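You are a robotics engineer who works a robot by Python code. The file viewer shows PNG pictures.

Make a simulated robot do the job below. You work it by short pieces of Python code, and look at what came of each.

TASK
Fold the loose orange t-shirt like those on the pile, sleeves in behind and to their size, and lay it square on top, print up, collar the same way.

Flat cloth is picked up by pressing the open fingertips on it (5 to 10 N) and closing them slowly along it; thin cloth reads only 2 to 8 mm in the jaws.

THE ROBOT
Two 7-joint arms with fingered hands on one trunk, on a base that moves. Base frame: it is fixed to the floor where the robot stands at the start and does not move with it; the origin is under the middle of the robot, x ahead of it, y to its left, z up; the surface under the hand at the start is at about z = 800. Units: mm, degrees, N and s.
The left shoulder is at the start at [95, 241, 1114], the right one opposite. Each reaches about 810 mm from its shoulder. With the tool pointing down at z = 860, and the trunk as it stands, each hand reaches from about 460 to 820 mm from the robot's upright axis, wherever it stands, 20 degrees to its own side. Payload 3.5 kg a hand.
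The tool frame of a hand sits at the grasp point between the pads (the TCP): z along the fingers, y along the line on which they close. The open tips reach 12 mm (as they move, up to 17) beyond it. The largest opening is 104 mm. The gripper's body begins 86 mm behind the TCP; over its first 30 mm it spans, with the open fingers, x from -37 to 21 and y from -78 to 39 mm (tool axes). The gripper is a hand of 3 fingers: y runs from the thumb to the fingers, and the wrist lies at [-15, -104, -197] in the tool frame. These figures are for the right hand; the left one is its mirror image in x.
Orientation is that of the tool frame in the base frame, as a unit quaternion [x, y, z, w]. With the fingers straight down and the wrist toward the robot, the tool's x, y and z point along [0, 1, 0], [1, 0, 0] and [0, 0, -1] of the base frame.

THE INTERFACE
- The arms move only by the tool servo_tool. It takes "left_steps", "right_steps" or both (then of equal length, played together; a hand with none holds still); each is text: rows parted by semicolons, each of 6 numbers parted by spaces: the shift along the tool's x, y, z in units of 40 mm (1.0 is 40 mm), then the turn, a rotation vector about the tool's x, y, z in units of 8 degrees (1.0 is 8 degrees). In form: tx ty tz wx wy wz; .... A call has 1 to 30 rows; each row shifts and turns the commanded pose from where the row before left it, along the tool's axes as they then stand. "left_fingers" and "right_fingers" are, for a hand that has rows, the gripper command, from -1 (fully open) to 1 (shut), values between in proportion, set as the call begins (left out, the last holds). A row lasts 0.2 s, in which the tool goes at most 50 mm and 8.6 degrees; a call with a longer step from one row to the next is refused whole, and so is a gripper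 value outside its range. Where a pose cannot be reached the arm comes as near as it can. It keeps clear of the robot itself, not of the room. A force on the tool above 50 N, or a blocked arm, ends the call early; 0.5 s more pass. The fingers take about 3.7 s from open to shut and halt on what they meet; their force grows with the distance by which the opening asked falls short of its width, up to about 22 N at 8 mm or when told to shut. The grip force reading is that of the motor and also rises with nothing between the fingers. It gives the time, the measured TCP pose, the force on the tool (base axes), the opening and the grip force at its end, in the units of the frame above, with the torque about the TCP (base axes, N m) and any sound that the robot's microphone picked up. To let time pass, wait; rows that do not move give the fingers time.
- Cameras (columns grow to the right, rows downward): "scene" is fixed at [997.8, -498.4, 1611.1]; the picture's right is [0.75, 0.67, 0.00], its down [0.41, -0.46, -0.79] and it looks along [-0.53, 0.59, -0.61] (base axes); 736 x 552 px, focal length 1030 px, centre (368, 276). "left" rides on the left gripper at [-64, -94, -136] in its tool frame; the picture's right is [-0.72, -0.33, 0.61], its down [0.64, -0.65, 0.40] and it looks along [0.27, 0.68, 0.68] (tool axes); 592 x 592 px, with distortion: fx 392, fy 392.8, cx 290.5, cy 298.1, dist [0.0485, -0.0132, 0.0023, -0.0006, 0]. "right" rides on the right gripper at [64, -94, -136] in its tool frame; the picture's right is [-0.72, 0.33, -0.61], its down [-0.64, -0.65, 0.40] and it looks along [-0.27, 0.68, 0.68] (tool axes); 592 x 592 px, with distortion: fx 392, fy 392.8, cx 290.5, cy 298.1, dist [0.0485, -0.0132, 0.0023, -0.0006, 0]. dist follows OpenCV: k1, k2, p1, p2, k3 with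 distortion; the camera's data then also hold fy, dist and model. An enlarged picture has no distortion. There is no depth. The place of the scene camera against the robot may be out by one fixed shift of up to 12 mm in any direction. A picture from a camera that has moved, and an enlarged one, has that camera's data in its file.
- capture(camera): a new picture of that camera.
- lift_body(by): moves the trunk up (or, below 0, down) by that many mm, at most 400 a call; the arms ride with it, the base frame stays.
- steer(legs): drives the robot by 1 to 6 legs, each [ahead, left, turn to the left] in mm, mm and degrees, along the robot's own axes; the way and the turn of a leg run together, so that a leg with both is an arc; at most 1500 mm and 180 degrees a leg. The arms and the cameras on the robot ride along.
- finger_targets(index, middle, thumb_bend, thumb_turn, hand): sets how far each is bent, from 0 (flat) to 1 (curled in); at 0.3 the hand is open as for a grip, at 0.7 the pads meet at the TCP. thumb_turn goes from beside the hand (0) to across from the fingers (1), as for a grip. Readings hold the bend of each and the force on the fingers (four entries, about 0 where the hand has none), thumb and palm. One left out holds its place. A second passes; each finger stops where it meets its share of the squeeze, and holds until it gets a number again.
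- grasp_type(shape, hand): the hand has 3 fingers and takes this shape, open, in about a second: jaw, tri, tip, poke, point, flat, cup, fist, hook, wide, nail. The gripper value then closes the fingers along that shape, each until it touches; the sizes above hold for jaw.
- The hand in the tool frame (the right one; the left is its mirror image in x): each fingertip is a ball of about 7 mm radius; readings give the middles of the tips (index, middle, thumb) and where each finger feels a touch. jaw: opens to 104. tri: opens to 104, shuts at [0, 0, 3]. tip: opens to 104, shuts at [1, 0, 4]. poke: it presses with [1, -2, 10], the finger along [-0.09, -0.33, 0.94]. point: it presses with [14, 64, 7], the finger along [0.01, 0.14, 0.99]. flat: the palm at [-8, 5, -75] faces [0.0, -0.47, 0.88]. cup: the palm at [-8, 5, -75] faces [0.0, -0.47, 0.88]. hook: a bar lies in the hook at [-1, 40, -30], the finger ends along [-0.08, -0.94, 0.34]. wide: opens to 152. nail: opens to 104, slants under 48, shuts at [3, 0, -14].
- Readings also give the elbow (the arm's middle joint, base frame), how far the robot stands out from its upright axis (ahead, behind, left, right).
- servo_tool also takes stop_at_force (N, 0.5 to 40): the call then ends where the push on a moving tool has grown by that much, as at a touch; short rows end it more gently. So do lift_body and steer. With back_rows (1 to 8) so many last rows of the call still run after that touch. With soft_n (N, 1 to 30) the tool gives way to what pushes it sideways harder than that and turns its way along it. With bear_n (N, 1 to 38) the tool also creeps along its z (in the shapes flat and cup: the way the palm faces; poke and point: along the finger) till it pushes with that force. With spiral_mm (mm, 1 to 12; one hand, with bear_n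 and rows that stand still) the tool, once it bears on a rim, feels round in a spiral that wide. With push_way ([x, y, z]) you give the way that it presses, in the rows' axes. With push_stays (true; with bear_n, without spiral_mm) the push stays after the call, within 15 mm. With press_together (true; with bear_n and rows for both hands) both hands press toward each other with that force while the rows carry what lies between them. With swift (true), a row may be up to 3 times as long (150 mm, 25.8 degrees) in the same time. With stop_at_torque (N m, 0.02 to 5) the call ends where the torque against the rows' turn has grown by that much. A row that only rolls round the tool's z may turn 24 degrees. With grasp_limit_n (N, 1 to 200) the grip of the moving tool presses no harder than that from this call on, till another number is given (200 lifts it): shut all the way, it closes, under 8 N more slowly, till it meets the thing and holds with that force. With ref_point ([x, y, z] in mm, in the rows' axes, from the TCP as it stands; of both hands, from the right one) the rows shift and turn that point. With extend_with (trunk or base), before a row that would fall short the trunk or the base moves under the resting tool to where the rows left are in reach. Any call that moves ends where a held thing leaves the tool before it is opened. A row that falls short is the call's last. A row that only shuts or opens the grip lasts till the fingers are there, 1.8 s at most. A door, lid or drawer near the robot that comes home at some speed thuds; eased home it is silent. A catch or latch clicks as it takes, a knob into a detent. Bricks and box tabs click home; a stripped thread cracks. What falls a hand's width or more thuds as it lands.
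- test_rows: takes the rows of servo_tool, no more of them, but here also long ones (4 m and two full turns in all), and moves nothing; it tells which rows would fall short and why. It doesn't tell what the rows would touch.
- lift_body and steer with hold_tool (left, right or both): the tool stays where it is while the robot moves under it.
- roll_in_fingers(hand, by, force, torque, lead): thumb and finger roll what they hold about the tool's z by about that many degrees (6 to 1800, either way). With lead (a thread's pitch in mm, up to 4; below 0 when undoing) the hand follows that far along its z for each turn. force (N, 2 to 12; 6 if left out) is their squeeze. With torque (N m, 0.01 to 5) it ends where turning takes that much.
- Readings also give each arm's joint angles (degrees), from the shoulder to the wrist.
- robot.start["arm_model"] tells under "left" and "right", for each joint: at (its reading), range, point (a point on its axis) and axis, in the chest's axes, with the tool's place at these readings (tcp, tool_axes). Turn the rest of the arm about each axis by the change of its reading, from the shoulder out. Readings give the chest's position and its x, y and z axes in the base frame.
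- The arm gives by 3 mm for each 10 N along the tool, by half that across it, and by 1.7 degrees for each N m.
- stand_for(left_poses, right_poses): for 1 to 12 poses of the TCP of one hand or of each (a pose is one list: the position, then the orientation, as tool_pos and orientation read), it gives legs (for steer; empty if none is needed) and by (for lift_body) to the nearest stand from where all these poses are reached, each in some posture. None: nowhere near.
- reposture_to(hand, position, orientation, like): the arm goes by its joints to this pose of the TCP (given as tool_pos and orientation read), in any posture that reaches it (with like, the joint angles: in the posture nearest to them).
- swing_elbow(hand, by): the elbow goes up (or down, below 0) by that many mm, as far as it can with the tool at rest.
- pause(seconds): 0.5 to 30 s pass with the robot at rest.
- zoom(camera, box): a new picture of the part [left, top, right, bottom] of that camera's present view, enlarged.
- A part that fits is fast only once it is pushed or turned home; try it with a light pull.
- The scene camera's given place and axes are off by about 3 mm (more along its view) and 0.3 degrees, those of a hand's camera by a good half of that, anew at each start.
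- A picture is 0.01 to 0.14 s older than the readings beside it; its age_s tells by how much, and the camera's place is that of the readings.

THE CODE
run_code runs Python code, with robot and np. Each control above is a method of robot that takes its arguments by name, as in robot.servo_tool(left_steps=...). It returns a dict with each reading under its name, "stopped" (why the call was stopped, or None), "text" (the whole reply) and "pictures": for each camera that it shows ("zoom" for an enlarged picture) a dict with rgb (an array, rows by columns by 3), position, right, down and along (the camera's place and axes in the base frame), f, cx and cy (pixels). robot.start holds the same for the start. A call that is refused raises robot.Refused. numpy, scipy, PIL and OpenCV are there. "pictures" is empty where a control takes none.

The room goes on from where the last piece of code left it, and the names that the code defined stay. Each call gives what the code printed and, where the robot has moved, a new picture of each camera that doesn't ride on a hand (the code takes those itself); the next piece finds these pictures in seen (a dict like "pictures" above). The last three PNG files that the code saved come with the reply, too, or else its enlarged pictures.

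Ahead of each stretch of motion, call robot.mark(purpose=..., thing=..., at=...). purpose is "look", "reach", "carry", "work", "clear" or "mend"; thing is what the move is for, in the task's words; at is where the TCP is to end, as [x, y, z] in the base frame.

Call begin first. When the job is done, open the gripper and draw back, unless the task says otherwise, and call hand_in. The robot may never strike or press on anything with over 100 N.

Request:
begin()

```text
The code runs in /workdir/runs/start0.
time_s: 0.0
left_tool_pos: [384.2, 290.4, 1077.0]
left_orientation: [0.708, 0.706, 0.0, 0.0]
left_force: [0.0, 0.0, 0.0]
left_ft_torque: [0.0, 0.0, 0.0]
left_grip_width: 103.7
left_grasp_force: 0.1
left_shape: jaw
left_bend: [0.3, 0.3, 0.3, 0.97]
left_finger forces: [0.0, 0.0, 0.0, 0.1, 0.0, 0.1]
left_fingertips: [[-5.4, 58.4, 2.6], [11.1, 59.5, 4.7], [0.2, -58.6, 2.4]]
left_joint angles: [88.0, 71.3, -29.4, 140.0, 89.0, -108.2, 60.4]
left_elbow: [208.0, 522.0, 1112.0]
right_tool_pos: [461.1, -101.8, 1032.2]
right_orientation: [0.708, 0.706, -0.002, 0.0]
right_force: [0.0, 0.0, 0.0]
right_ft_torque: [0.0, 0.0, 0.0]
right_grip_width: 103.7
right_grasp_force: 0.1
right_shape: jaw
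right_bend: [0.3, 0.3, 0.3, 0.97]
right_finger forces: [0.0, 0.0, 0.0, 0.0, 0.1, 0.0]
right_fingertips: [[6.0, 58.4, 3.0], [-10.9, 59.2, 3.3], [0.7, -59.1, 2.2]]
right_joint angles: [116.6, 35.3, -80.2, 126.5, 73.4, -98.1, 88.6]
right_elbow: [347.0, -392.0, 1185.0]
trunk travel left (down, up): [-212.0, 542.0]
robot x, y, heading: [-0.5, 2.7, -0.1]
stands out: [540.0, 240.0, 590.0, 460.0]
chest position: [75.1, -0.0, 1118.3]
chest axes: [[0.978, 0.0, -0.2084], [0.0, 1.0, 0.0], [0.2084, 0.0, 0.978]]
at 0 s; pictures: scene
```

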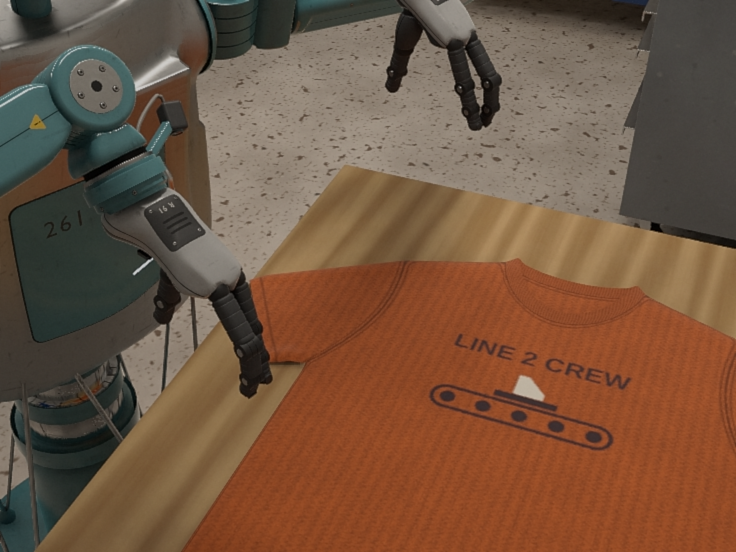

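```python
from PIL import Image
import json
print(robot.start.keys())
for c in ['left','right','scene']:
    r=robot.capture(camera=c)
    p=r['pictures'][c]
    Image.fromarray(p['rgb']).save(f'{c}0.png')
    print(c,{k:(v if k!='rgb' else v.shape) for k,v in p.items()})
print(robot.start['arm_model'])
```

```text
dict_keys(['stopped', 'text', 'time_s', 'left_tool_pos', 'left_orientation', 'left_force', 'left_ft_torque', 'left_grip_width', 'left_grasp_force', 'left_shape', 'left_bend', 'left_finger forces', 'left_fingertips', 'left_joint angles', 'left_elbow', 'right_tool_pos', 'right_orientation', 'right_force', 'right_ft_torque', 'right_grip_width', 'right_grasp_force', 'right_shape', 'right_bend', 'right_finger forces', 'right_fingertips', 'right_joint angles', 'right_elbow', 'trunk travel left (down, up)', 'robot x, y, heading', 'stands out', 'chest position', 'chest axes', 'pictures', 'arm_model'])
left {'position': array([ 290.3,  226.4, 1212.4]), 'right': array([-0.3265, -0.7177, -0.615 ]), 'down': array([-0.6521,  0.642 , -0.403 ]), 'along': array([ 0.6842,  0.2695, -0.6777]), 'f': 392.0, 'cx': 290.5, 'cy': 298.1, 'fy': 392.8, 'dist': array([ 0.0485, -0.0132,  0.0023, -0.0006,  0.    ]), 'model': 'radial', 'age_s': 0.047, 'rgb': (592, 592, 3)}
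right {'position': array([ 367.7,  -36.8, 1167.8]), 'right': array([ 0.3251, -0.7194,  0.6138]), 'down': array([-0.6563, -0.6389, -0.4013]), 'along': array([ 0.6809, -0.2724, -0.6798]), 'f': 392.0, 'cx': 290.5, 'cy': 298.1, 'fy': 392.8, 'dist': array([ 0.0485, -0.0132,  0.0023, -0.0006,  0.    ]), 'model': 'radial', 'age_s': 0.045, 'rgb': (592, 592, 3)}
scene {'position': array([ 997.8, -498.4, 1611.1]), 'right': array([0.7454, 0.6666, 0.    ]), 'down': array([ 0.4071, -0.4551, -0.7919]), 'along': array([-0.5279,  0.5903, -0.6106]), 'f': 1030.0, 'cx': 368.0, 'cy': 276.0, 'age_s': 0.084, 'rgb': (552, 736, 3)}
{'left': {'at': [88.03, 71.26, -29.37, 139.98, 89.02, -108.18, 60.38], 'range': [[-66.0, 170.0], [-23.0, 147.0], [-147.0, 147.0], [2.0, 144.0], [-164.0, 164.0], [-115.0, 115.0], [-172.0, 172.0]], 'point': [[20.0, 173.5, 0.0], [20.0, 240.5, 0.0], [49.0, 326.2, -1.0], [131.0, 521.6, 21.2], [154.2, 462.0, 89.6], [167.8, 305.5, 195.3], [209.3, 305.5, 159.2]], 'axis': [[0.0, -1.0, 0.0], [0.0344, 0.0, 0.9994], [-0.321, -0.947, 0.011], [0.808, -0.2799, -0.5185], [-0.0719, 0.8265, -0.5583], [-0.5709, -0.4931, -0.6565], [-0.7547, 0.0002, 0.6561]], 'slides': [False, False, False, False, False, False, False], 'tcp': [311.0, 290.4, 24.0], 'tool_axes': [[0.001, 1.0, 0.0009], [0.9782, -0.0011, 0.2078], [0.2078, 0.0006, -0.9782]]}, 'right': {'at': [116.65, 35.35, -80.25, 126.52, 73.44, -98.12, 88.57], 'range': [[-66.0, 170.0], [-23.0, 147.0], [-147.0, 147.0], [2.0, 144.0], [-164.0, 164.0], [-115.0, 115.0], [-172.0, 172.0]], 'point': [[20.0, -173.5, 0.0], [20.0, -240.5, 0.0], [86.0, -292.9, 33.1], [252.3, -391.9, 122.0], [269.0, -303.3, 147.2], [252.8, -115.8, 167.9], [294.2, -116.1, 131.7]], 'axis': [[0.0, -1.0, 0.0], [0.4485, 0.0, -0.8938], [0.729, -0.5785, 0.3658], [-0.5296, -0.1382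, 0.8369], [-0.0853, 0.9903, 0.1095], [0.658, -0.0265, 0.7526], [0.7527, -0.0049, -0.6583]], 'slides': [False, False, False, False, False, False, False], 'tcp': [395.6, -101.8, -3.8], 'tool_axes': [[0.0047, 1.0, -0.0021], [0.9788, -0.0042, 0.205], [0.205, -0.003, -0.9788]]}}
at 0 s; pictures: left0.png, right0.png, scene0.png
```

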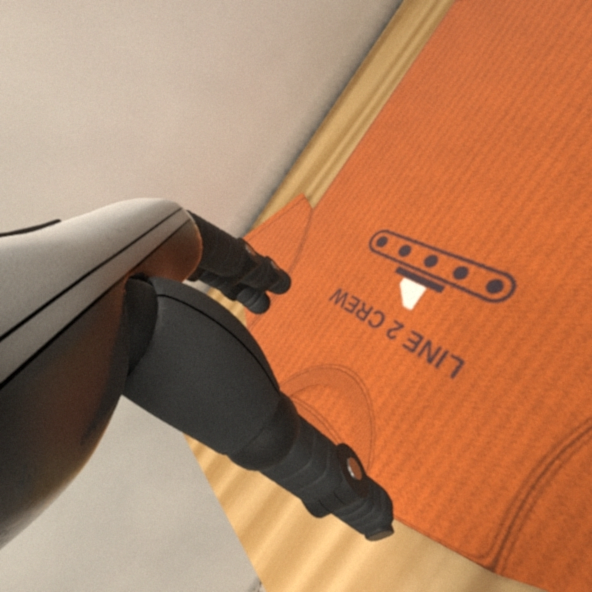

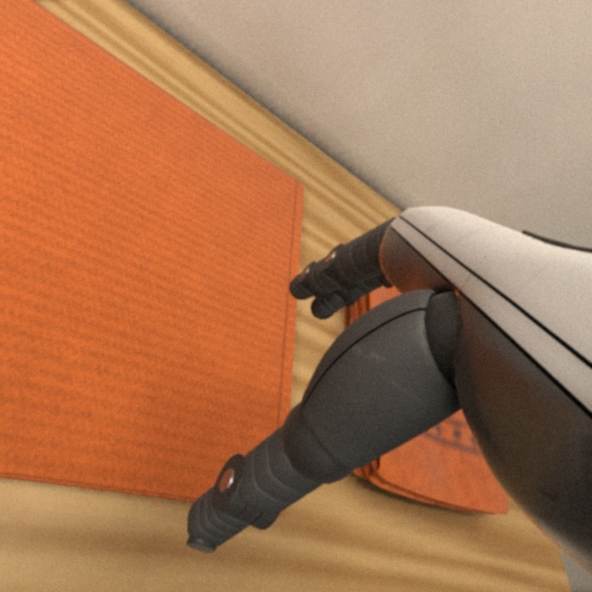

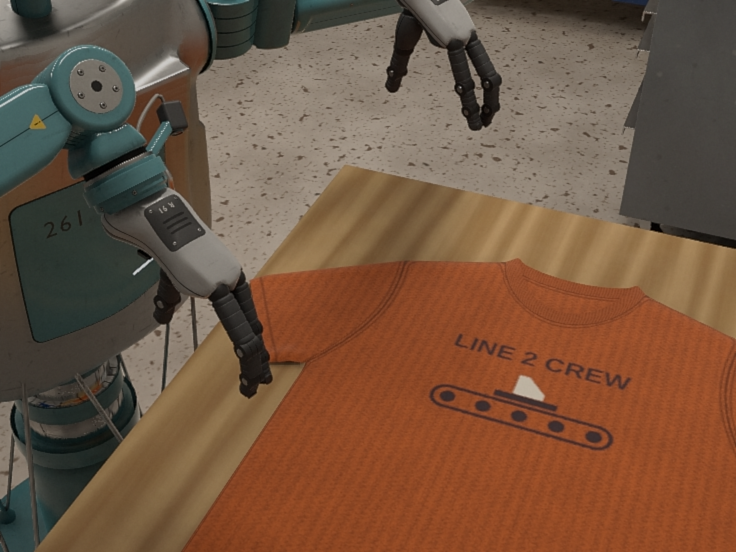

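```python
import cv2
from scipy.spatial.transform import Rotation as R
from PIL import ImageDraw
def proj(p,P):
    P=np.asarray(P,float); d=P-p['position']
    x=d@p['right']; y=d@p['down']; z=d@p['along']
    z=np.where(z<1,np.nan,z)
    x=x/z;y=y/z
    if 'dist' in p and p['dist'] is not None:
        k1,k2,p1,p2,k3=p['dist']; r2=x*x+y*y
        r2=np.where(r2>1.6,np.nan,r2)
        c=1+k1*r2+k2*r2**2+k3*r2**3
        x,y=x*c+2*p1*x*y+p2*(r2+2*x*x), y*c+p1*(r2+2*y*y)+2*p2*x*y
    return np.stack([p['cx']+p['f']*x,p['cy']+p.get('fy',p['f'])*y],-1)
def ray(p,u,v):
    K=np.array([[p['f'],0,p['cx']],[0,p.get('fy',p['f']),p['cy']],[0,0,1.]])
    D=np.array(p['dist'],float) if 'dist' in p else np.zeros(5)
    x,y=cv2.undistortPoints(np.array([[[u,v]]],float),K,D)[0,0]
    d=p['right']*x+p['down']*y+p['along']
    return d/np.linalg.norm(d)
def hit(p,u,v,z=800):
    d=ray(p,u,v); return p['position']+d*(z-p['position'][2])/d[2]
def ortho(p,z=800,xr=(200,1300),yr=(-900,600),s=0.7,grid=100,name=None):
    # picture: up = +x, left = +y
    H=int((xr[1]-xr[0])*s);W=int((yr[1]-yr[0])*s)
    X=xr[1]-np.arange(H)/s;Y=yr[1]-np.arange(W)/s
    XX,YY=np.meshgrid(X,Y,indexing='ij')
    uv=proj(p,np.stack([XX,YY,np.full_like(XX,z)],-1))
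    uv=np.nan_to_num(uv,nan=-10).astype(np.float32)
    im=cv2.remap(p['rgb'],uv[...,0],uv[...,1],cv2.INTER_CUBIC)
    raw=im.copy()
    if grid:
        ov=im.copy()
        for x in range(int(np.ceil(xr[0]/grid))*grid,xr[1]+1,grid):
            r=int(round((xr[1]-x)*s)); cv2.line(ov,(0,r),(W,r),(0,255,255),1)
        for y in range(int(np.ceil(yr[0]/grid))*grid,yr[1]+1,grid):
            c=int(round((yr[1]-y)*s)); cv2.line(ov,(c,0),(c,H),(0,255,255),1)
        im=cv2.addWeighted(ov,.35,im,.65,0)
        for x in range(int(np.ceil(xr[0]/grid))*grid,xr[1]+1,grid):
            r=int(round((xr[1]-x)*s)); cv2.putText(im,str(x),(2,r-2),0,0.4,(255,255,255),1)
        for y in range(int(np.ceil(yr[0]/grid))*grid,yr[1]+1,grid):
            c=int(round((yr[1]-y)*s)); cv2.putText(im,str(y),(c+2,12),0,0.4,(255,255,255),1)
    if name: Image.fromarray(im).save(name)
    return im
P0={c:robot.capture(camera=c)['pictures'][c] for c in ['left','right','scene']}
for c in P0: ortho(P0[c],name=f'o_{c}.png')
```

```text
at 0 s; pictures: o_left.png, o_right.png, o_scene.png
```

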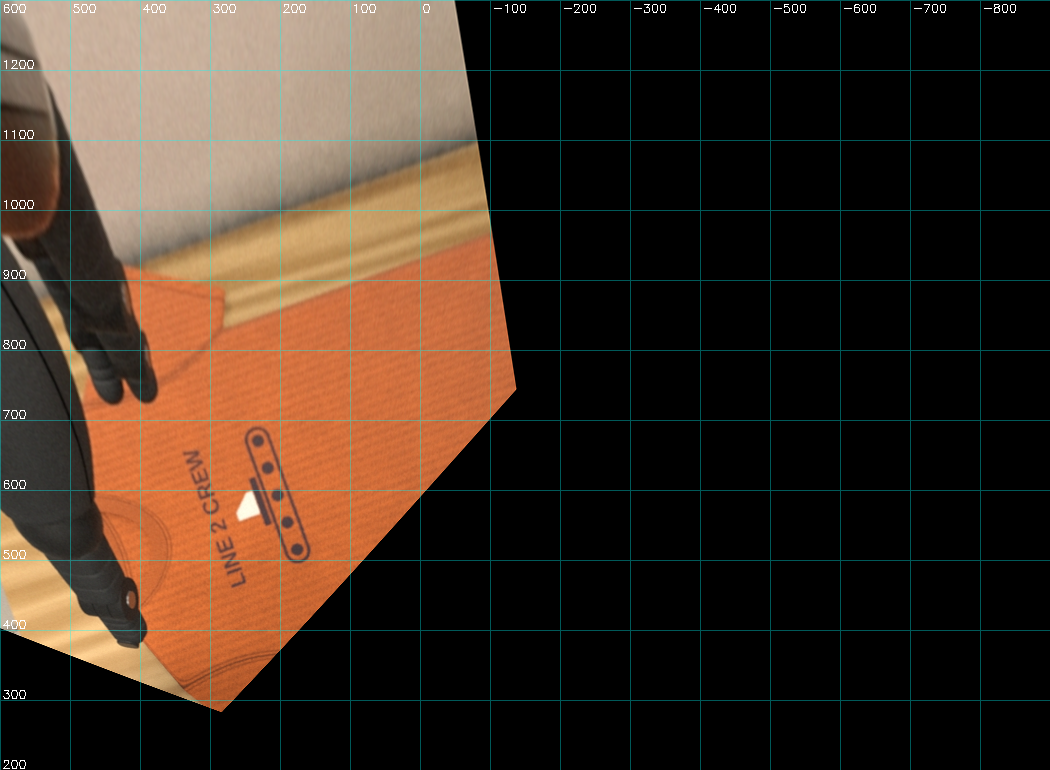

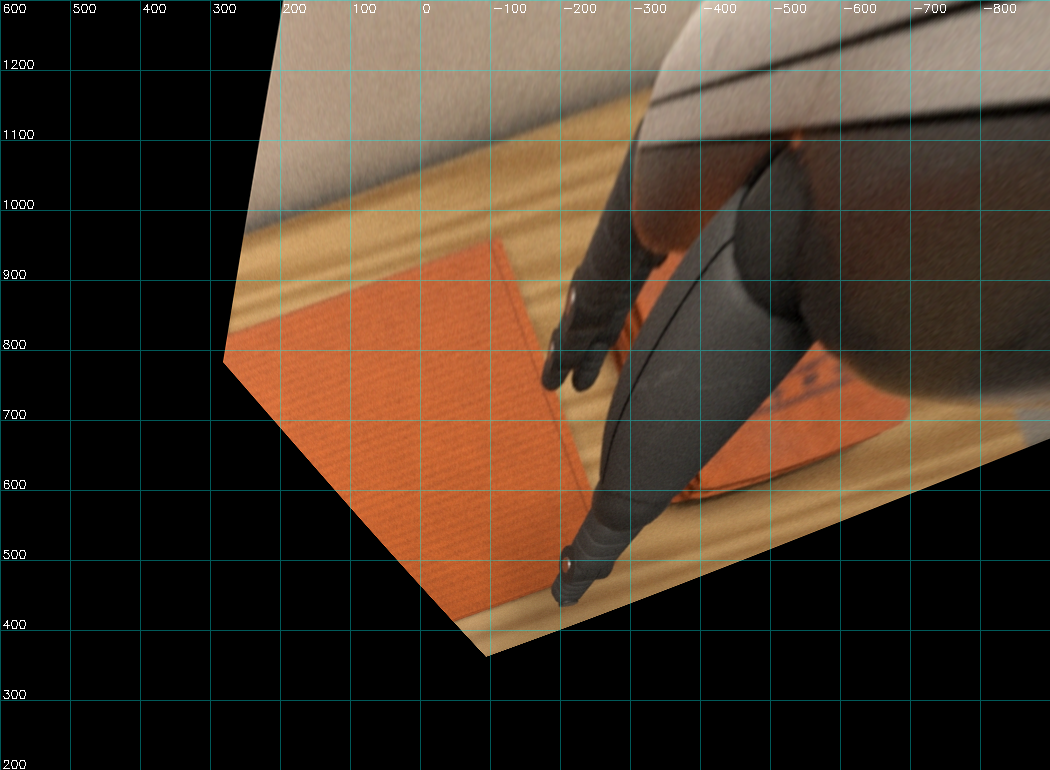

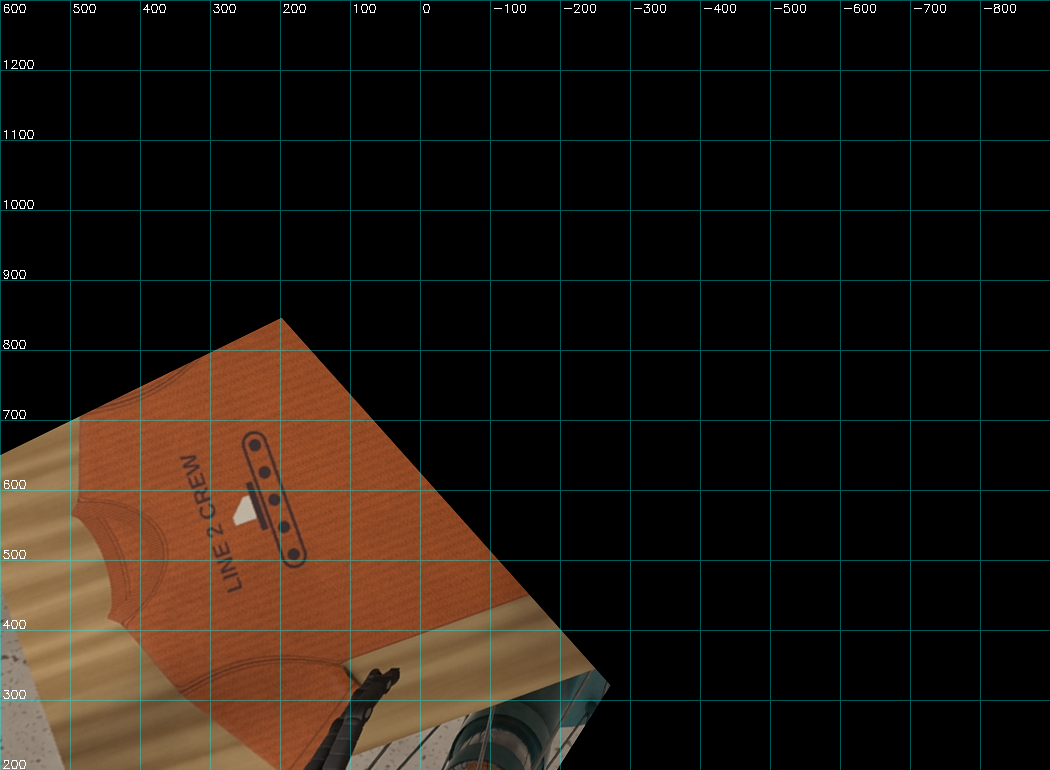

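```python
Z={}
Z['r1']=robot.zoom(camera='right',box=[320,340,530,550])['pictures']['zoom']
Z['l1']=robot.zoom(camera='left',box=[310,190,530,410])['pictures']['zoom']
Z['s1']=robot.zoom(camera='scene',box=[410,300,650,480])['pictures']['zoom']
for k in Z: print(k,{a:(b if a!='rgb' else b.shape) for a,b in Z[k].items()})
```

```text
r1 {'position': array([ 367.7,  -36.8, 1167.8]), 'right': array([ 0.3251, -0.7194,  0.6138]), 'down': array([-0.6563, -0.6389, -0.4013]), 'along': array([ 0.6809, -0.2724, -0.6798]), 'f': 1122.1, 'cx': -83.1, 'cy': -114.8, 'age_s': 0.045, 'rgb': (592, 592, 3)}
l1 {'position': array([ 290.3,  226.4, 1212.4]), 'right': array([-0.3265, -0.7177, -0.615 ]), 'down': array([-0.6521,  0.642 , -0.403 ]), 'along': array([ 0.6842,  0.2695, -0.6777]), 'f': 1060.9, 'cx': -49.8, 'cy': 291.4, 'age_s': 0.047, 'rgb': (592, 592, 3)}
s1 {'position': array([ 997.8, -498.4, 1611.1]), 'right': array([0.7454, 0.6666, 0.    ]), 'down': array([ 0.4071, -0.4551, -0.7919]), 'along': array([-0.5279,  0.5903, -0.6106]), 'f': 3158.8, 'cx': -128.8, 'cy': -73.6, 'age_s': 0.084, 'rgb': (552, 736, 3)}
at 0 s; pictures: 008_zoom.png, 009_zoom.png, 010_zoom.png
```

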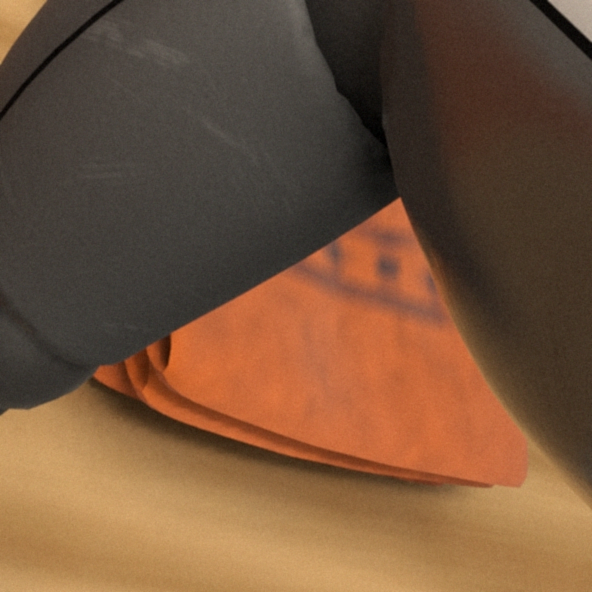

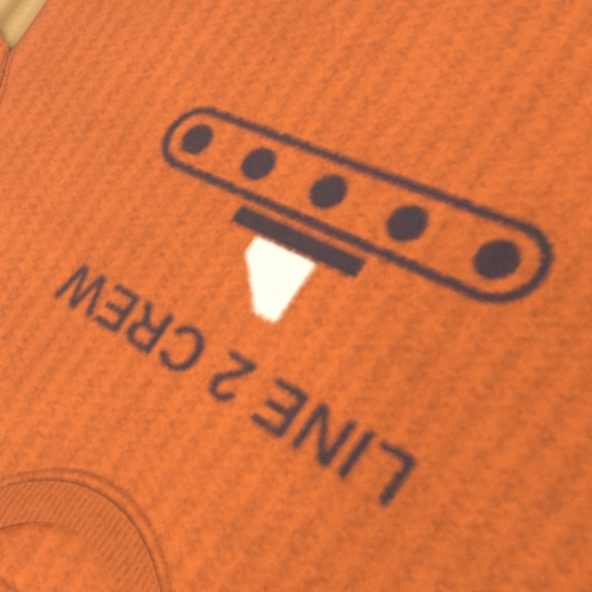

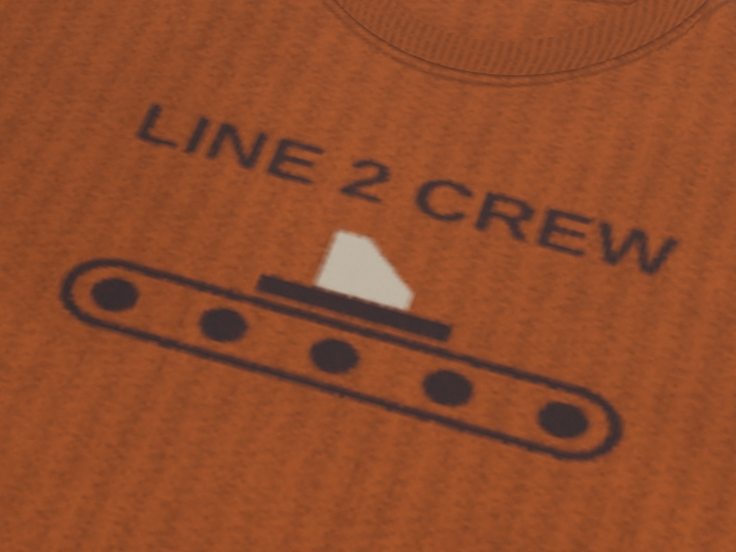

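```python
def tri(obs):
    A=np.zeros((3,3));b=np.zeros(3)
    for p,u,v in obs:
        d=ray(p,u,v);M=np.eye(3)-np.outer(d,d);A+=M;b+=M@p['position']
    X=np.linalg.solve(A,b)
    res=[np.linalg.norm(np.cross(X-p['position'],ray(p,u,v))) for p,u,v in obs]
    return X,res
L=[(497,258),(407,223),(328,191),(259,163),(197,139)]
S=[(115,294),(223,325),(334,356),(448,388),(563,420)]
for l,s in zip(L,S):
    print(tri([(Z['l1'],*l),(Z['s1'],*s)]),hit(Z['l1'],*l),hit(Z['s1'],*s))
sc=P0['scene']
for n,uv in dict(tcorner=(346,166),tnear=(40,538),tleft=(735,250),armpit=(305,364),side=(184,551),sh=(407,261),colN=(519,259),colF=(641,288),slvtop=(256,278)).items():
    print(n,hit(sc,*uv).round(0))
rc=P0['right']
for n,uv in dict(hemfar=(304,184),hem2=(291,400),sidefar=(38,0),near0=(0,477),near1=(190,501),wall0=(110,0),wall1=(398,209)).items():
    print(n,hit(rc,*uv).round(0))
lc=P0['left']
for n,uv in dict(armpitF=(313,208),sideF=(455,0),slvF=(306,194),slvF2=(247,235),wall0=(405,0),wall1=(255,225),shN=(492,570)).items():
    print(n,hit(lc,*uv).round(0))
```

```text
(array([512.76194008, 176.510333  , 805.38122695]), [np.float64(0.14939681272196295), np.float64(0.14939681272206873)]) [515.58850095 175.74289462 800.        ] [509.59347927 181.16094018 800.        ]
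(array([551.04605395, 190.53350825, 804.58567628]), [np.float64(0.19285494917405313), np.float64(0.19285494917411072)]) [553.82435136 189.99012711 800.        ] [548.58682787 194.64677579 800.        ]
(array([589.69280265, 204.3525924 , 804.47356475]), [np.float64(0.28527574860135774), np.float64(0.28527574860144433)]) [592.73779762 203.90175953 800.        ] [587.53579242 208.5556737  800.        ]
(array([628.40766191, 218.17275923, 804.11665647]), [np.float64(0.5685212161716814), np.float64(0.5685212161717601)]) [631.31654504 217.66930768 800.        ] [626.71389688 222.46420427 800.        ]
(array([666.70493507, 232.29040927, 803.79987981]), [np.float64(0.4927279346151483), np.float64(0.49272793461504527)]) [669.7476577  231.97623776 800.        ] [665.29664515 236.30193638 800.        ]
tcorner [ 92. 465. 800.]
tnear [ 337. -236.  800.]
tleft [623. 654. 800.]
armpit [354. 112. 800.]
side [ 453. -153.  800.]
sh [313. 344. 800.]
colN [420. 446. 800.]
colF [572. 498. 800.]
slvtop [192. 187. 800.]
hemfar [ 966. -113.  800.]
hem2 [ 608. -243.  800.]
sidefar [829. 274. 800.]
near0 [413. -47. 800.]
near1 [ 462. -184.  800.]
wall0 [939. 256. 800.]
wall1 [1169. -320.  800.]
armpitF [832. 280. 800.]
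sideF [ 967. -102.  800.]
slvF [875. 276. 800.]
slvF2 [915. 413. 800.]
wall0 [1092.  -82.  800.]
wall1 [920. 388. 800.]
shN [318. 339. 800.]
at 0 s; pictures: none, as the robot has not moved
```

```python
TH=np.radians(19.6)
U=np.array([np.cos(TH),np.sin(TH),0]);V=np.array([-np.sin(TH),np.cos(TH),0]);ZZ=np.array([0,0,1.])
def W(u,v,z): return U*u+V*v+ZZ*z
def T(P): P=np.asarray(P,float); return np.stack([P@U,P@V,P[...,2]],-1)
R0=R.from_matrix(np.array([[0,1,0],[1,0,0],[0,0,-1.]]).T)
def ori(yaw=0,pitch=0,roll=0):
    # yaw from the table's normal; pitch>0: fingers point forward (along tool y's heading)
    return R.from_euler('z',np.degrees(TH)+yaw,degrees=True)*R.from_euler('y',-pitch,degrees=True)*R.from_euler('x',roll,degrees=True)*R0
st=dict(robot.start)
def upd(r):
    global st
    for k,v in r.items():
        if k!='pictures': st[k]=v
    return r
def pose(h): return np.array(st[h+'_tool_pos'],float),R.from_quat(st[h+'_orientation'])
def torows(start,poses):
    p,r=start;out=[]
    for p2,r2 in poses:
        t=r.inv().apply(p2-p)/40;w=np.degrees((r.inv()*r2).as_rotvec())/8
        out.append(' '.join(f'{a:.4f}' for a in [*t,*w]));p,r=p2,r2
    return '; '.join(out)
def show(r=None):
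    if r is not None:
        upd(r); print('t',st['time_s'],'stopped:',r.get('stopped'))
    for h in ['left','right']:
        p,q=pose(h)
        e=(R.from_euler('z',-TH)*q*R0.inv()).as_euler('ZYX',degrees=True)*[1,-1,1]
        print(h,'uvz',T(p).round(1),'ypr',e.round(1),'F(uvz)',T(st[h+'_force']).round(1),'w',st[h+'_grip_width'],'g',st[h+'_grasp_force'],'q',st[h+'_joint angles'],'elb',T(st[h+'_elbow']).round(0))
    b=st['robot x, y, heading'];print('base',T([b[0],b[1],0])[:2].round(1),round(b[2]-np.degrees(TH),1),'chest',T(st['chest position']).round(0),'out',st['stands out'],st['trunk travel left (down, up)'])
def orthoT(p,z=802,ur=(200,1050),vr=(-1000,450),s=0.75,grid=100,name=None):
    H=int((ur[1]-ur[0])*s);Wd=int((vr[1]-vr[0])*s)
    uu,vv=np.meshgrid(ur[1]-np.arange(H)/s,vr[1]-np.arange(Wd)/s,indexing='ij')
    uv=proj(p,uu[...,None]*U+vv[...,None]*V+ZZ*z)
    uv=np.nan_to_num(uv,nan=-10).astype(np.float32)
    im=cv2.remap(p['rgb'],uv[...,0],uv[...,1],cv2.INTER_CUBIC)
    if grid:
        ov=im.copy()
        xs=range(int(np.ceil(ur[0]/grid))*grid,ur[1]+1,grid);ys=range(int(np.ceil(vr[0]/grid))*grid,vr[1]+1,grid)
        for x in xs: r=int(round((ur[1]-x)*s)); cv2.line(ov,(0,r),(Wd,r),(0,255,255),1)
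        for y in ys: c=int(round((vr[1]-y)*s)); cv2.line(ov,(c,0),(c,H),(0,255,255),1)
        im=cv2.addWeighted(ov,.3,im,.7,0)
        for x in xs: cv2.putText(im,str(x),(2,int(round((ur[1]-x)*s))-2),0,0.4,(255,255,255),1)
        for y in ys: cv2.putText(im,str(y),(int(round((vr[1]-y)*s))+2,12),0,0.4,(255,255,255),1)
    if name: Image.fromarray(im).save(name)
    return im
def camat(h,p,q):
    c=P0[h];p0=np.array(robot.start[h+'_tool_pos']);q0=R.from_quat(robot.start[h+'_orientation'])
    d=q*q0.inv();o=dict(c);o['position']=p+d.apply(c['position']-p0)
    for k in ['right','down','along']:o[k]=d.apply(c[k])
    return o
show()
for n,uv in dict(nl=(165,392),nr=(526,470),bl=(95,380),br=(490,487)).items():
    print(n,[T(hit(Z['r1'],*uv,z=z)).round(0) for z in (802,830,850)])
pile=np.array([W(u,v,835) for u,v in [(400,-510),(400,-840),(760,-840),(760,-510)]])
ims=[]
for (u,v,z,yaw,pit) in [(400,-400,1080,-45,0),(420,-420,1080,-60,0),(380,-420,1100,-45,-10),(400,-480,1080,-45,0)]:
    c=camat('right',W(u,v,z),ori(yaw,pit));im=P0['right']['rgb'].copy()
    cv2.polylines(im,[np.nan_to_num(proj(c,pile)).astype(np.int32)],True,(0,255,0),2);ims.append(im)
Image.fromarray(np.vstack([np.hstack(ims[:2]),np.hstack(ims[2:])])).save('cand.png')
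```

```text
left uvz [ 459.4  144.7 1077. ] ypr [-19.8  -0.    0. ] F(uvz) [0. 0. 0.] w 103.7 g 0.1 q [88.0, 71.3, -29.4, 140.0, 89.0, -108.2, 60.4] elb [ 371.  422. 1112.]
right uvz [ 400.2 -250.6 1032.2] ypr [-19.8  -0.2  -0.2] F(uvz) [0. 0. 0.] w 103.7 g 0.1 q [116.6, 35.3, -80.2, 126.5, 73.4, -98.1, 88.6] elb [ 195. -486. 1185.]
base [0.4 2.7] -19.7 chest [  71.  -25. 1118.] out [540.0, 240.0, 590.0, 460.0] [-212.0, 542.0]
nl [array([ 429., -577.,  802.]), array([ 422., -545.,  830.]), array([ 417., -522.,  850.])]
nr [array([ 434., -889.,  802.]), array([ 426., -833.,  830.]), array([ 421., -793.,  850.])]
bl [array([ 427., -533.,  802.]), array([ 420., -504.,  830.]), array([ 415., -484.,  850.])]
br [array([ 420., -845.,  802.]), array([ 413., -792.,  830.]), array([ 409., -755.,  850.])]
at 0 s; pictures: cand.png
```

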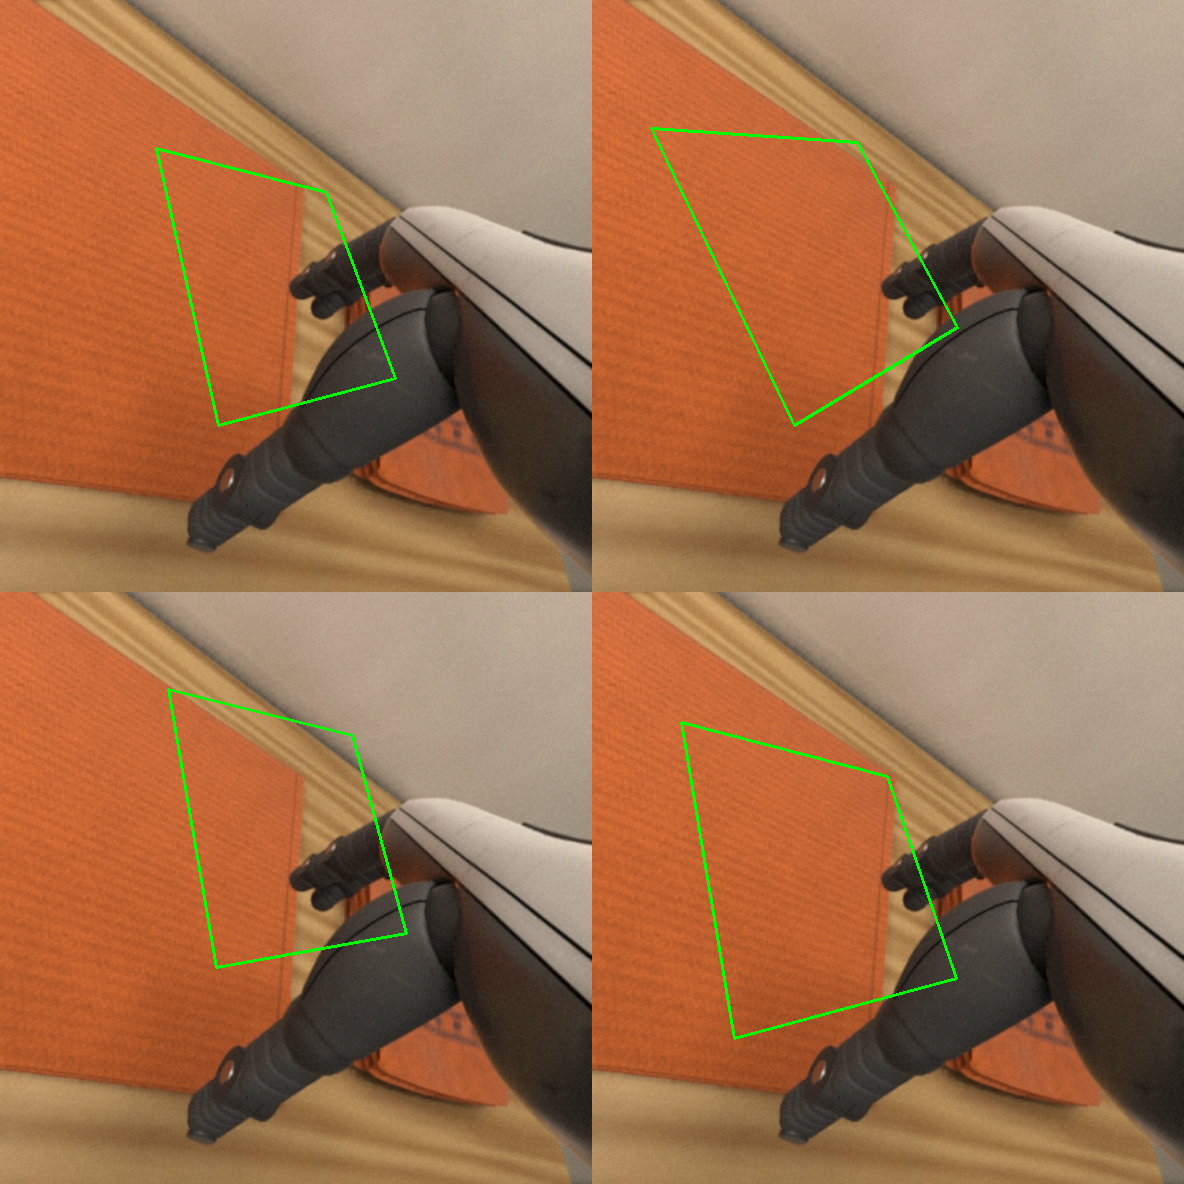

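```python
from scipy.spatial.transform import Slerp
def ease(n):
    t=np.arange(1,n+1)/n; return 0.5*t+0.5*(0.5-0.5*np.cos(np.pi*t))
def line(a,b,n):
    s=Slerp([0,1],R.concatenate([a[1],b[1]]))
    return [(a[0]+(b[0]-a[0])*t,s(min(t,1))) for t in ease(n)]
goal=(W(395,-470,1075),ori(-62))
rows=torows(pose('right'),line(pose('right'),goal,8))
t=robot.test_rows(right_steps=rows);print(t['text'])
```

```text
every row is in reach
right fingertips at the last pose, as now bent (base frame): [[576.0, -345.0, 1072.0], [566.0, -358.0, 1071.0], [486.0, -271.0, 1073.0]]
at 0 s; pictures: scene
```

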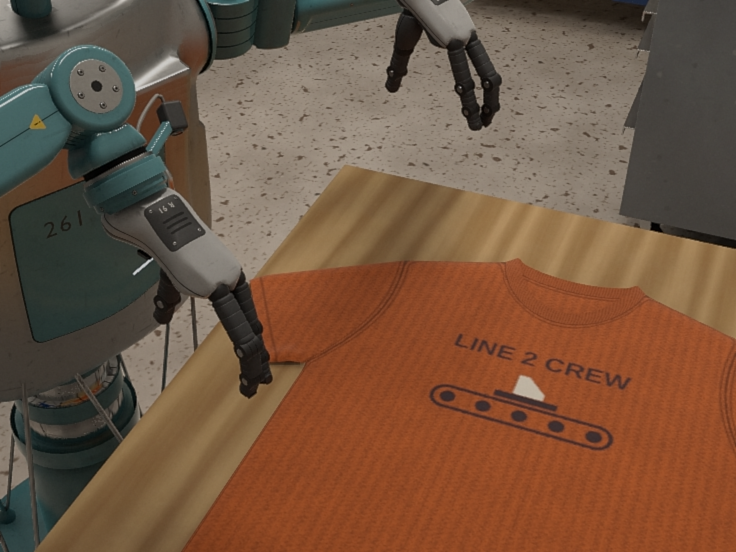

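```python
robot.mark(purpose='look',thing='the pile of folded t-shirts',at=goal[0].round(0).tolist())
r=robot.servo_tool(right_steps=rows);show(r);print(r['pictures'].keys())
P1={c:robot.capture(camera=c)['pictures'][c] for c in ['right','scene']}
Image.fromarray(P1['right']['rgb']).save('r1.png')
orthoT(P1['right'],z=835,ur=(250,1000),vr=(-1100,-300),s=1.1,grid=50,name='o_r1.png')
orthoT(P1['scene'],z=802,ur=(150,900),vr=(-400,450),s=1.1,grid=50,name='o_s1.png');
```

```text
t 2.1 stopped: None
left uvz [ 459.4  144.8 1076.9] ypr [-19.8  -0.    0. ] F(uvz) [-0.   0.2  0.2] w 103.7 g 0.1 q [87.9, 71.3, -29.4, 140.0, 89.0, -108.1, 60.4] elb [ 370.  422. 1112.]
right uvz [ 394.5 -470.2 1074.7] ypr [-62.    0.1   0.2] F(uvz) [ 0.4  0.1 -0.1] w 103.7 g 0.0 q [127.2, 53.7, -91.0, 109.8, 72.7, -106.5, 90.7] elb [ 104. -533. 1200.]
base [0.4 2.7] -19.7 chest [  71.  -25. 1119.] out [590.0, 240.0, 590.0, 530.0] [-212.0, 542.0]
dict_keys([])
at 2 s; pictures: scene, r1.png, o_r1.png, o_s1.png
```

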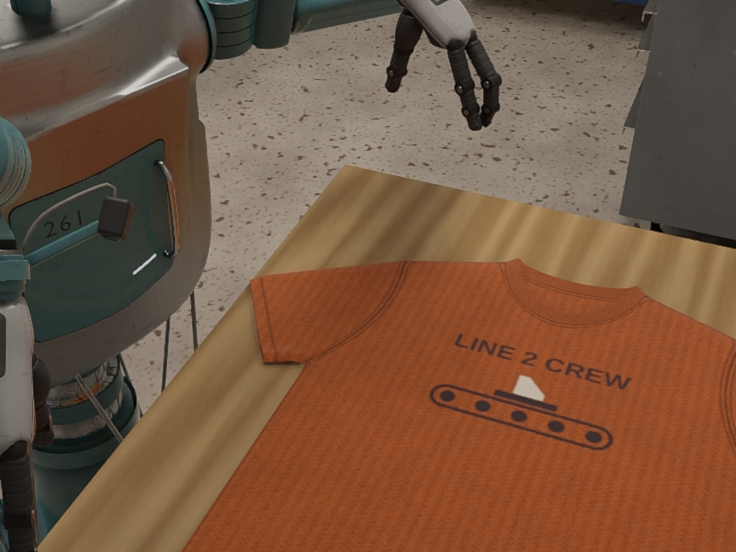

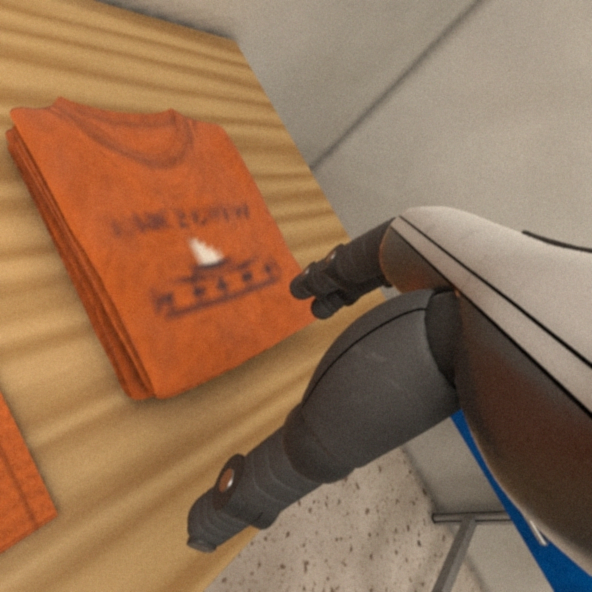

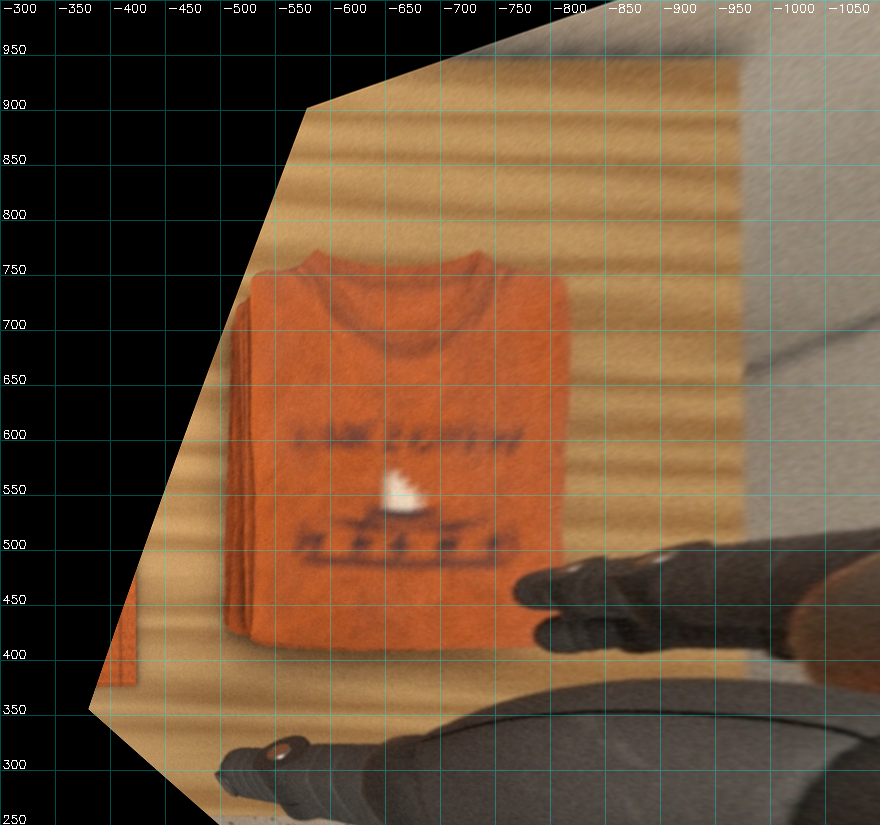

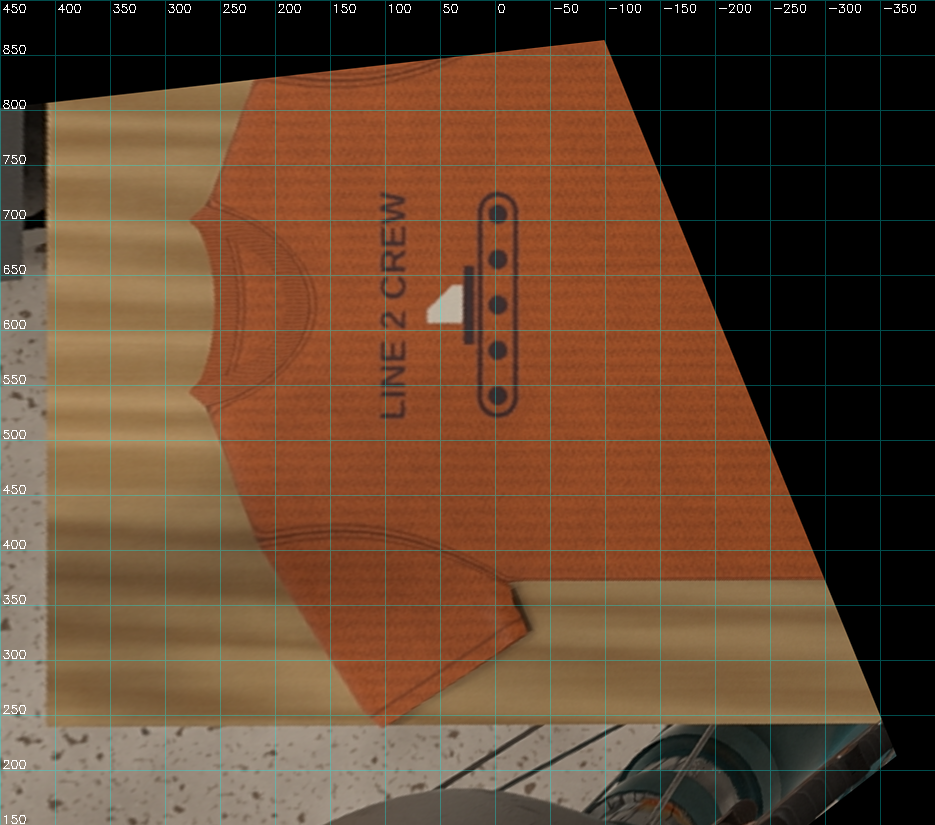

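```python
Z['r2']=robot.zoom(camera='right',box=[0,80,340,420])['pictures']['zoom']
Z['s2']=robot.zoom(camera='scene',box=[220,260,380,380])['pictures']['zoom']
Z['s3']=robot.zoom(camera='scene',box=[490,230,660,350])['pictures']['zoom']
```

```text
at 2 s; pictures: 017_zoom.png, 018_zoom.png, 019_zoom.png
```

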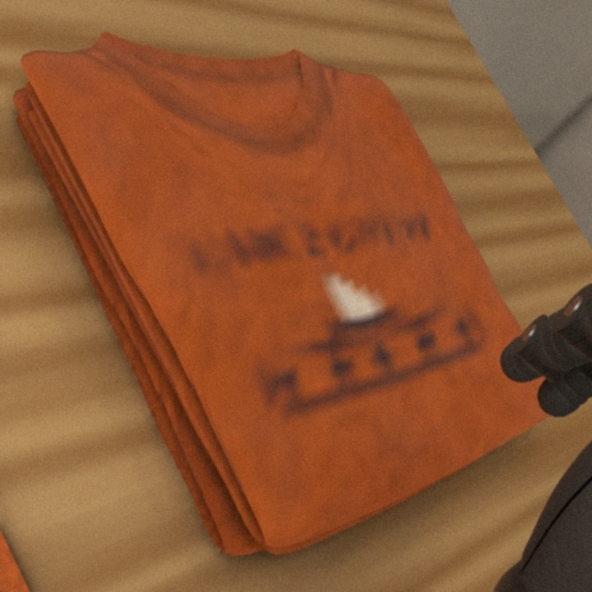

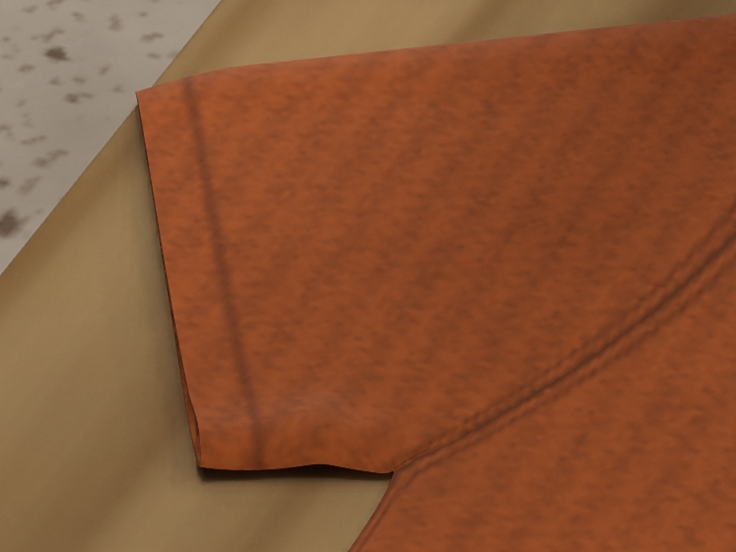

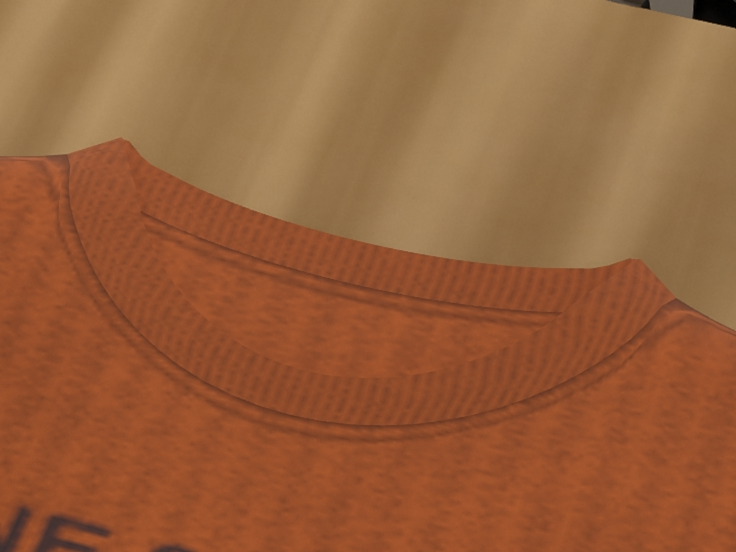

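```python
Z['r3']=robot.zoom(camera='right',box=[60,290,200,430])['pictures']['zoom']
Z['r4']=robot.zoom(camera='right',box=[0,430,130,560])['pictures']['zoom']
Z['r5']=robot.zoom(camera='right',box=[0,70,130,200])['pictures']['zoom']
```

```text
at 2 s; pictures: 020_zoom.png, 021_zoom.png, 022_zoom.png
```

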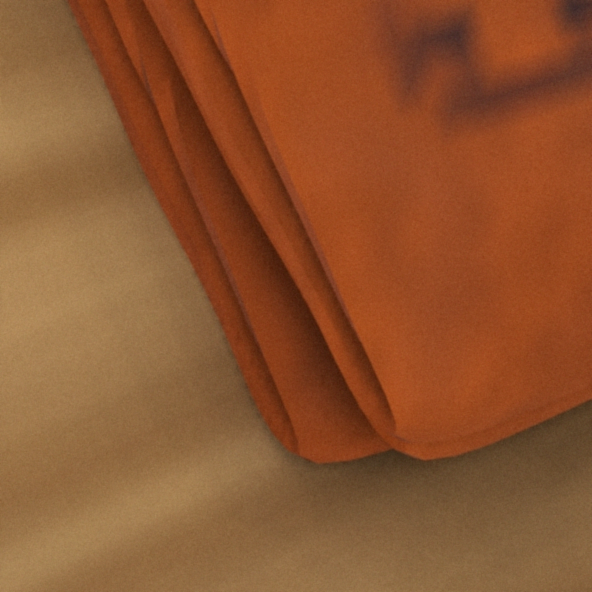

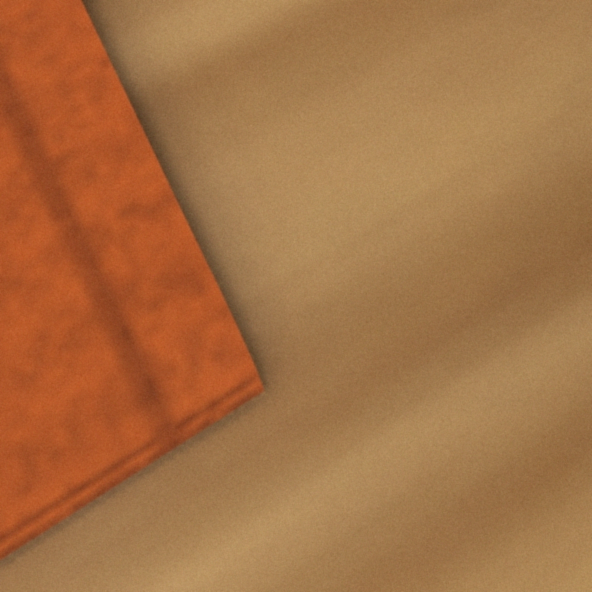

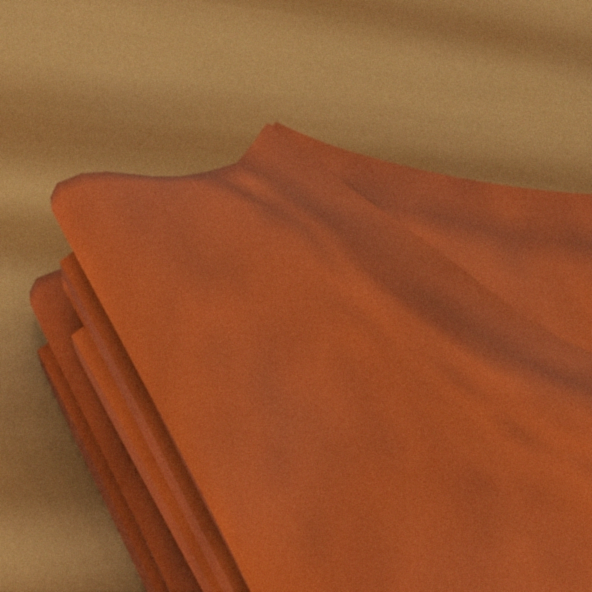

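```python
rowsim=[]
for z in (820,835,850):
    a=orthoT(Z['r1'],z=z,ur=(370,600),vr=(-880,-490),s=1.4,grid=50)
    b=orthoT(Z['r2'],z=z,ur=(370,600),vr=(-880,-490),s=1.4,grid=50)
    rowsim.append(np.hstack([a,b]))
Image.fromarray(np.vstack(rowsim)).save('cmp.png')
X,res=tri([(Z['r1'],386,266),(Z['r2'],381,357)]);print(T(X),res)
X,res=tri([(Z['r1'],386,266),(Z['r2'],426,343)]);print(T(X),res)
X,res=tri([(Z['r1'],168,385),(Z['r3'],397,432)]);print(T(X),res)
X,res=tri([(Z['r1'],150,405),(Z['r3'],425,458)]);print(T(X),res)
X,res=tri([(Z['r1'],95,378),(Z['r3'],315,462)]);print(T(X),res)
print('hem corner',T(hit(Z['r4'],264,386,z=803)))
```

```text
[ 482.43763524 -613.05126818  897.05709015] [np.float64(5.986785360189882), np.float64(5.986785360189899)]
[ 499.4737227  -689.21915711  852.97328524] [np.float64(0.4606981192624557), np.float64(0.4606981192625298)]
[ 421.51751873 -521.30815323  851.60217146] [np.float64(2.7210351343519563), np.float64(2.721035134352181)]
[ 415.8261448  -532.63146043  832.31703527] [np.float64(1.0261638943780371), np.float64(1.0261638943780005)]
[ 426.11900935 -516.6589784   817.06575438] [np.float64(2.1963075459803387), np.float64(2.196307545980154)]
hem corner [ 374.23358239 -428.82258692  803.        ]
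at 2 s; pictures: cmp.png
```

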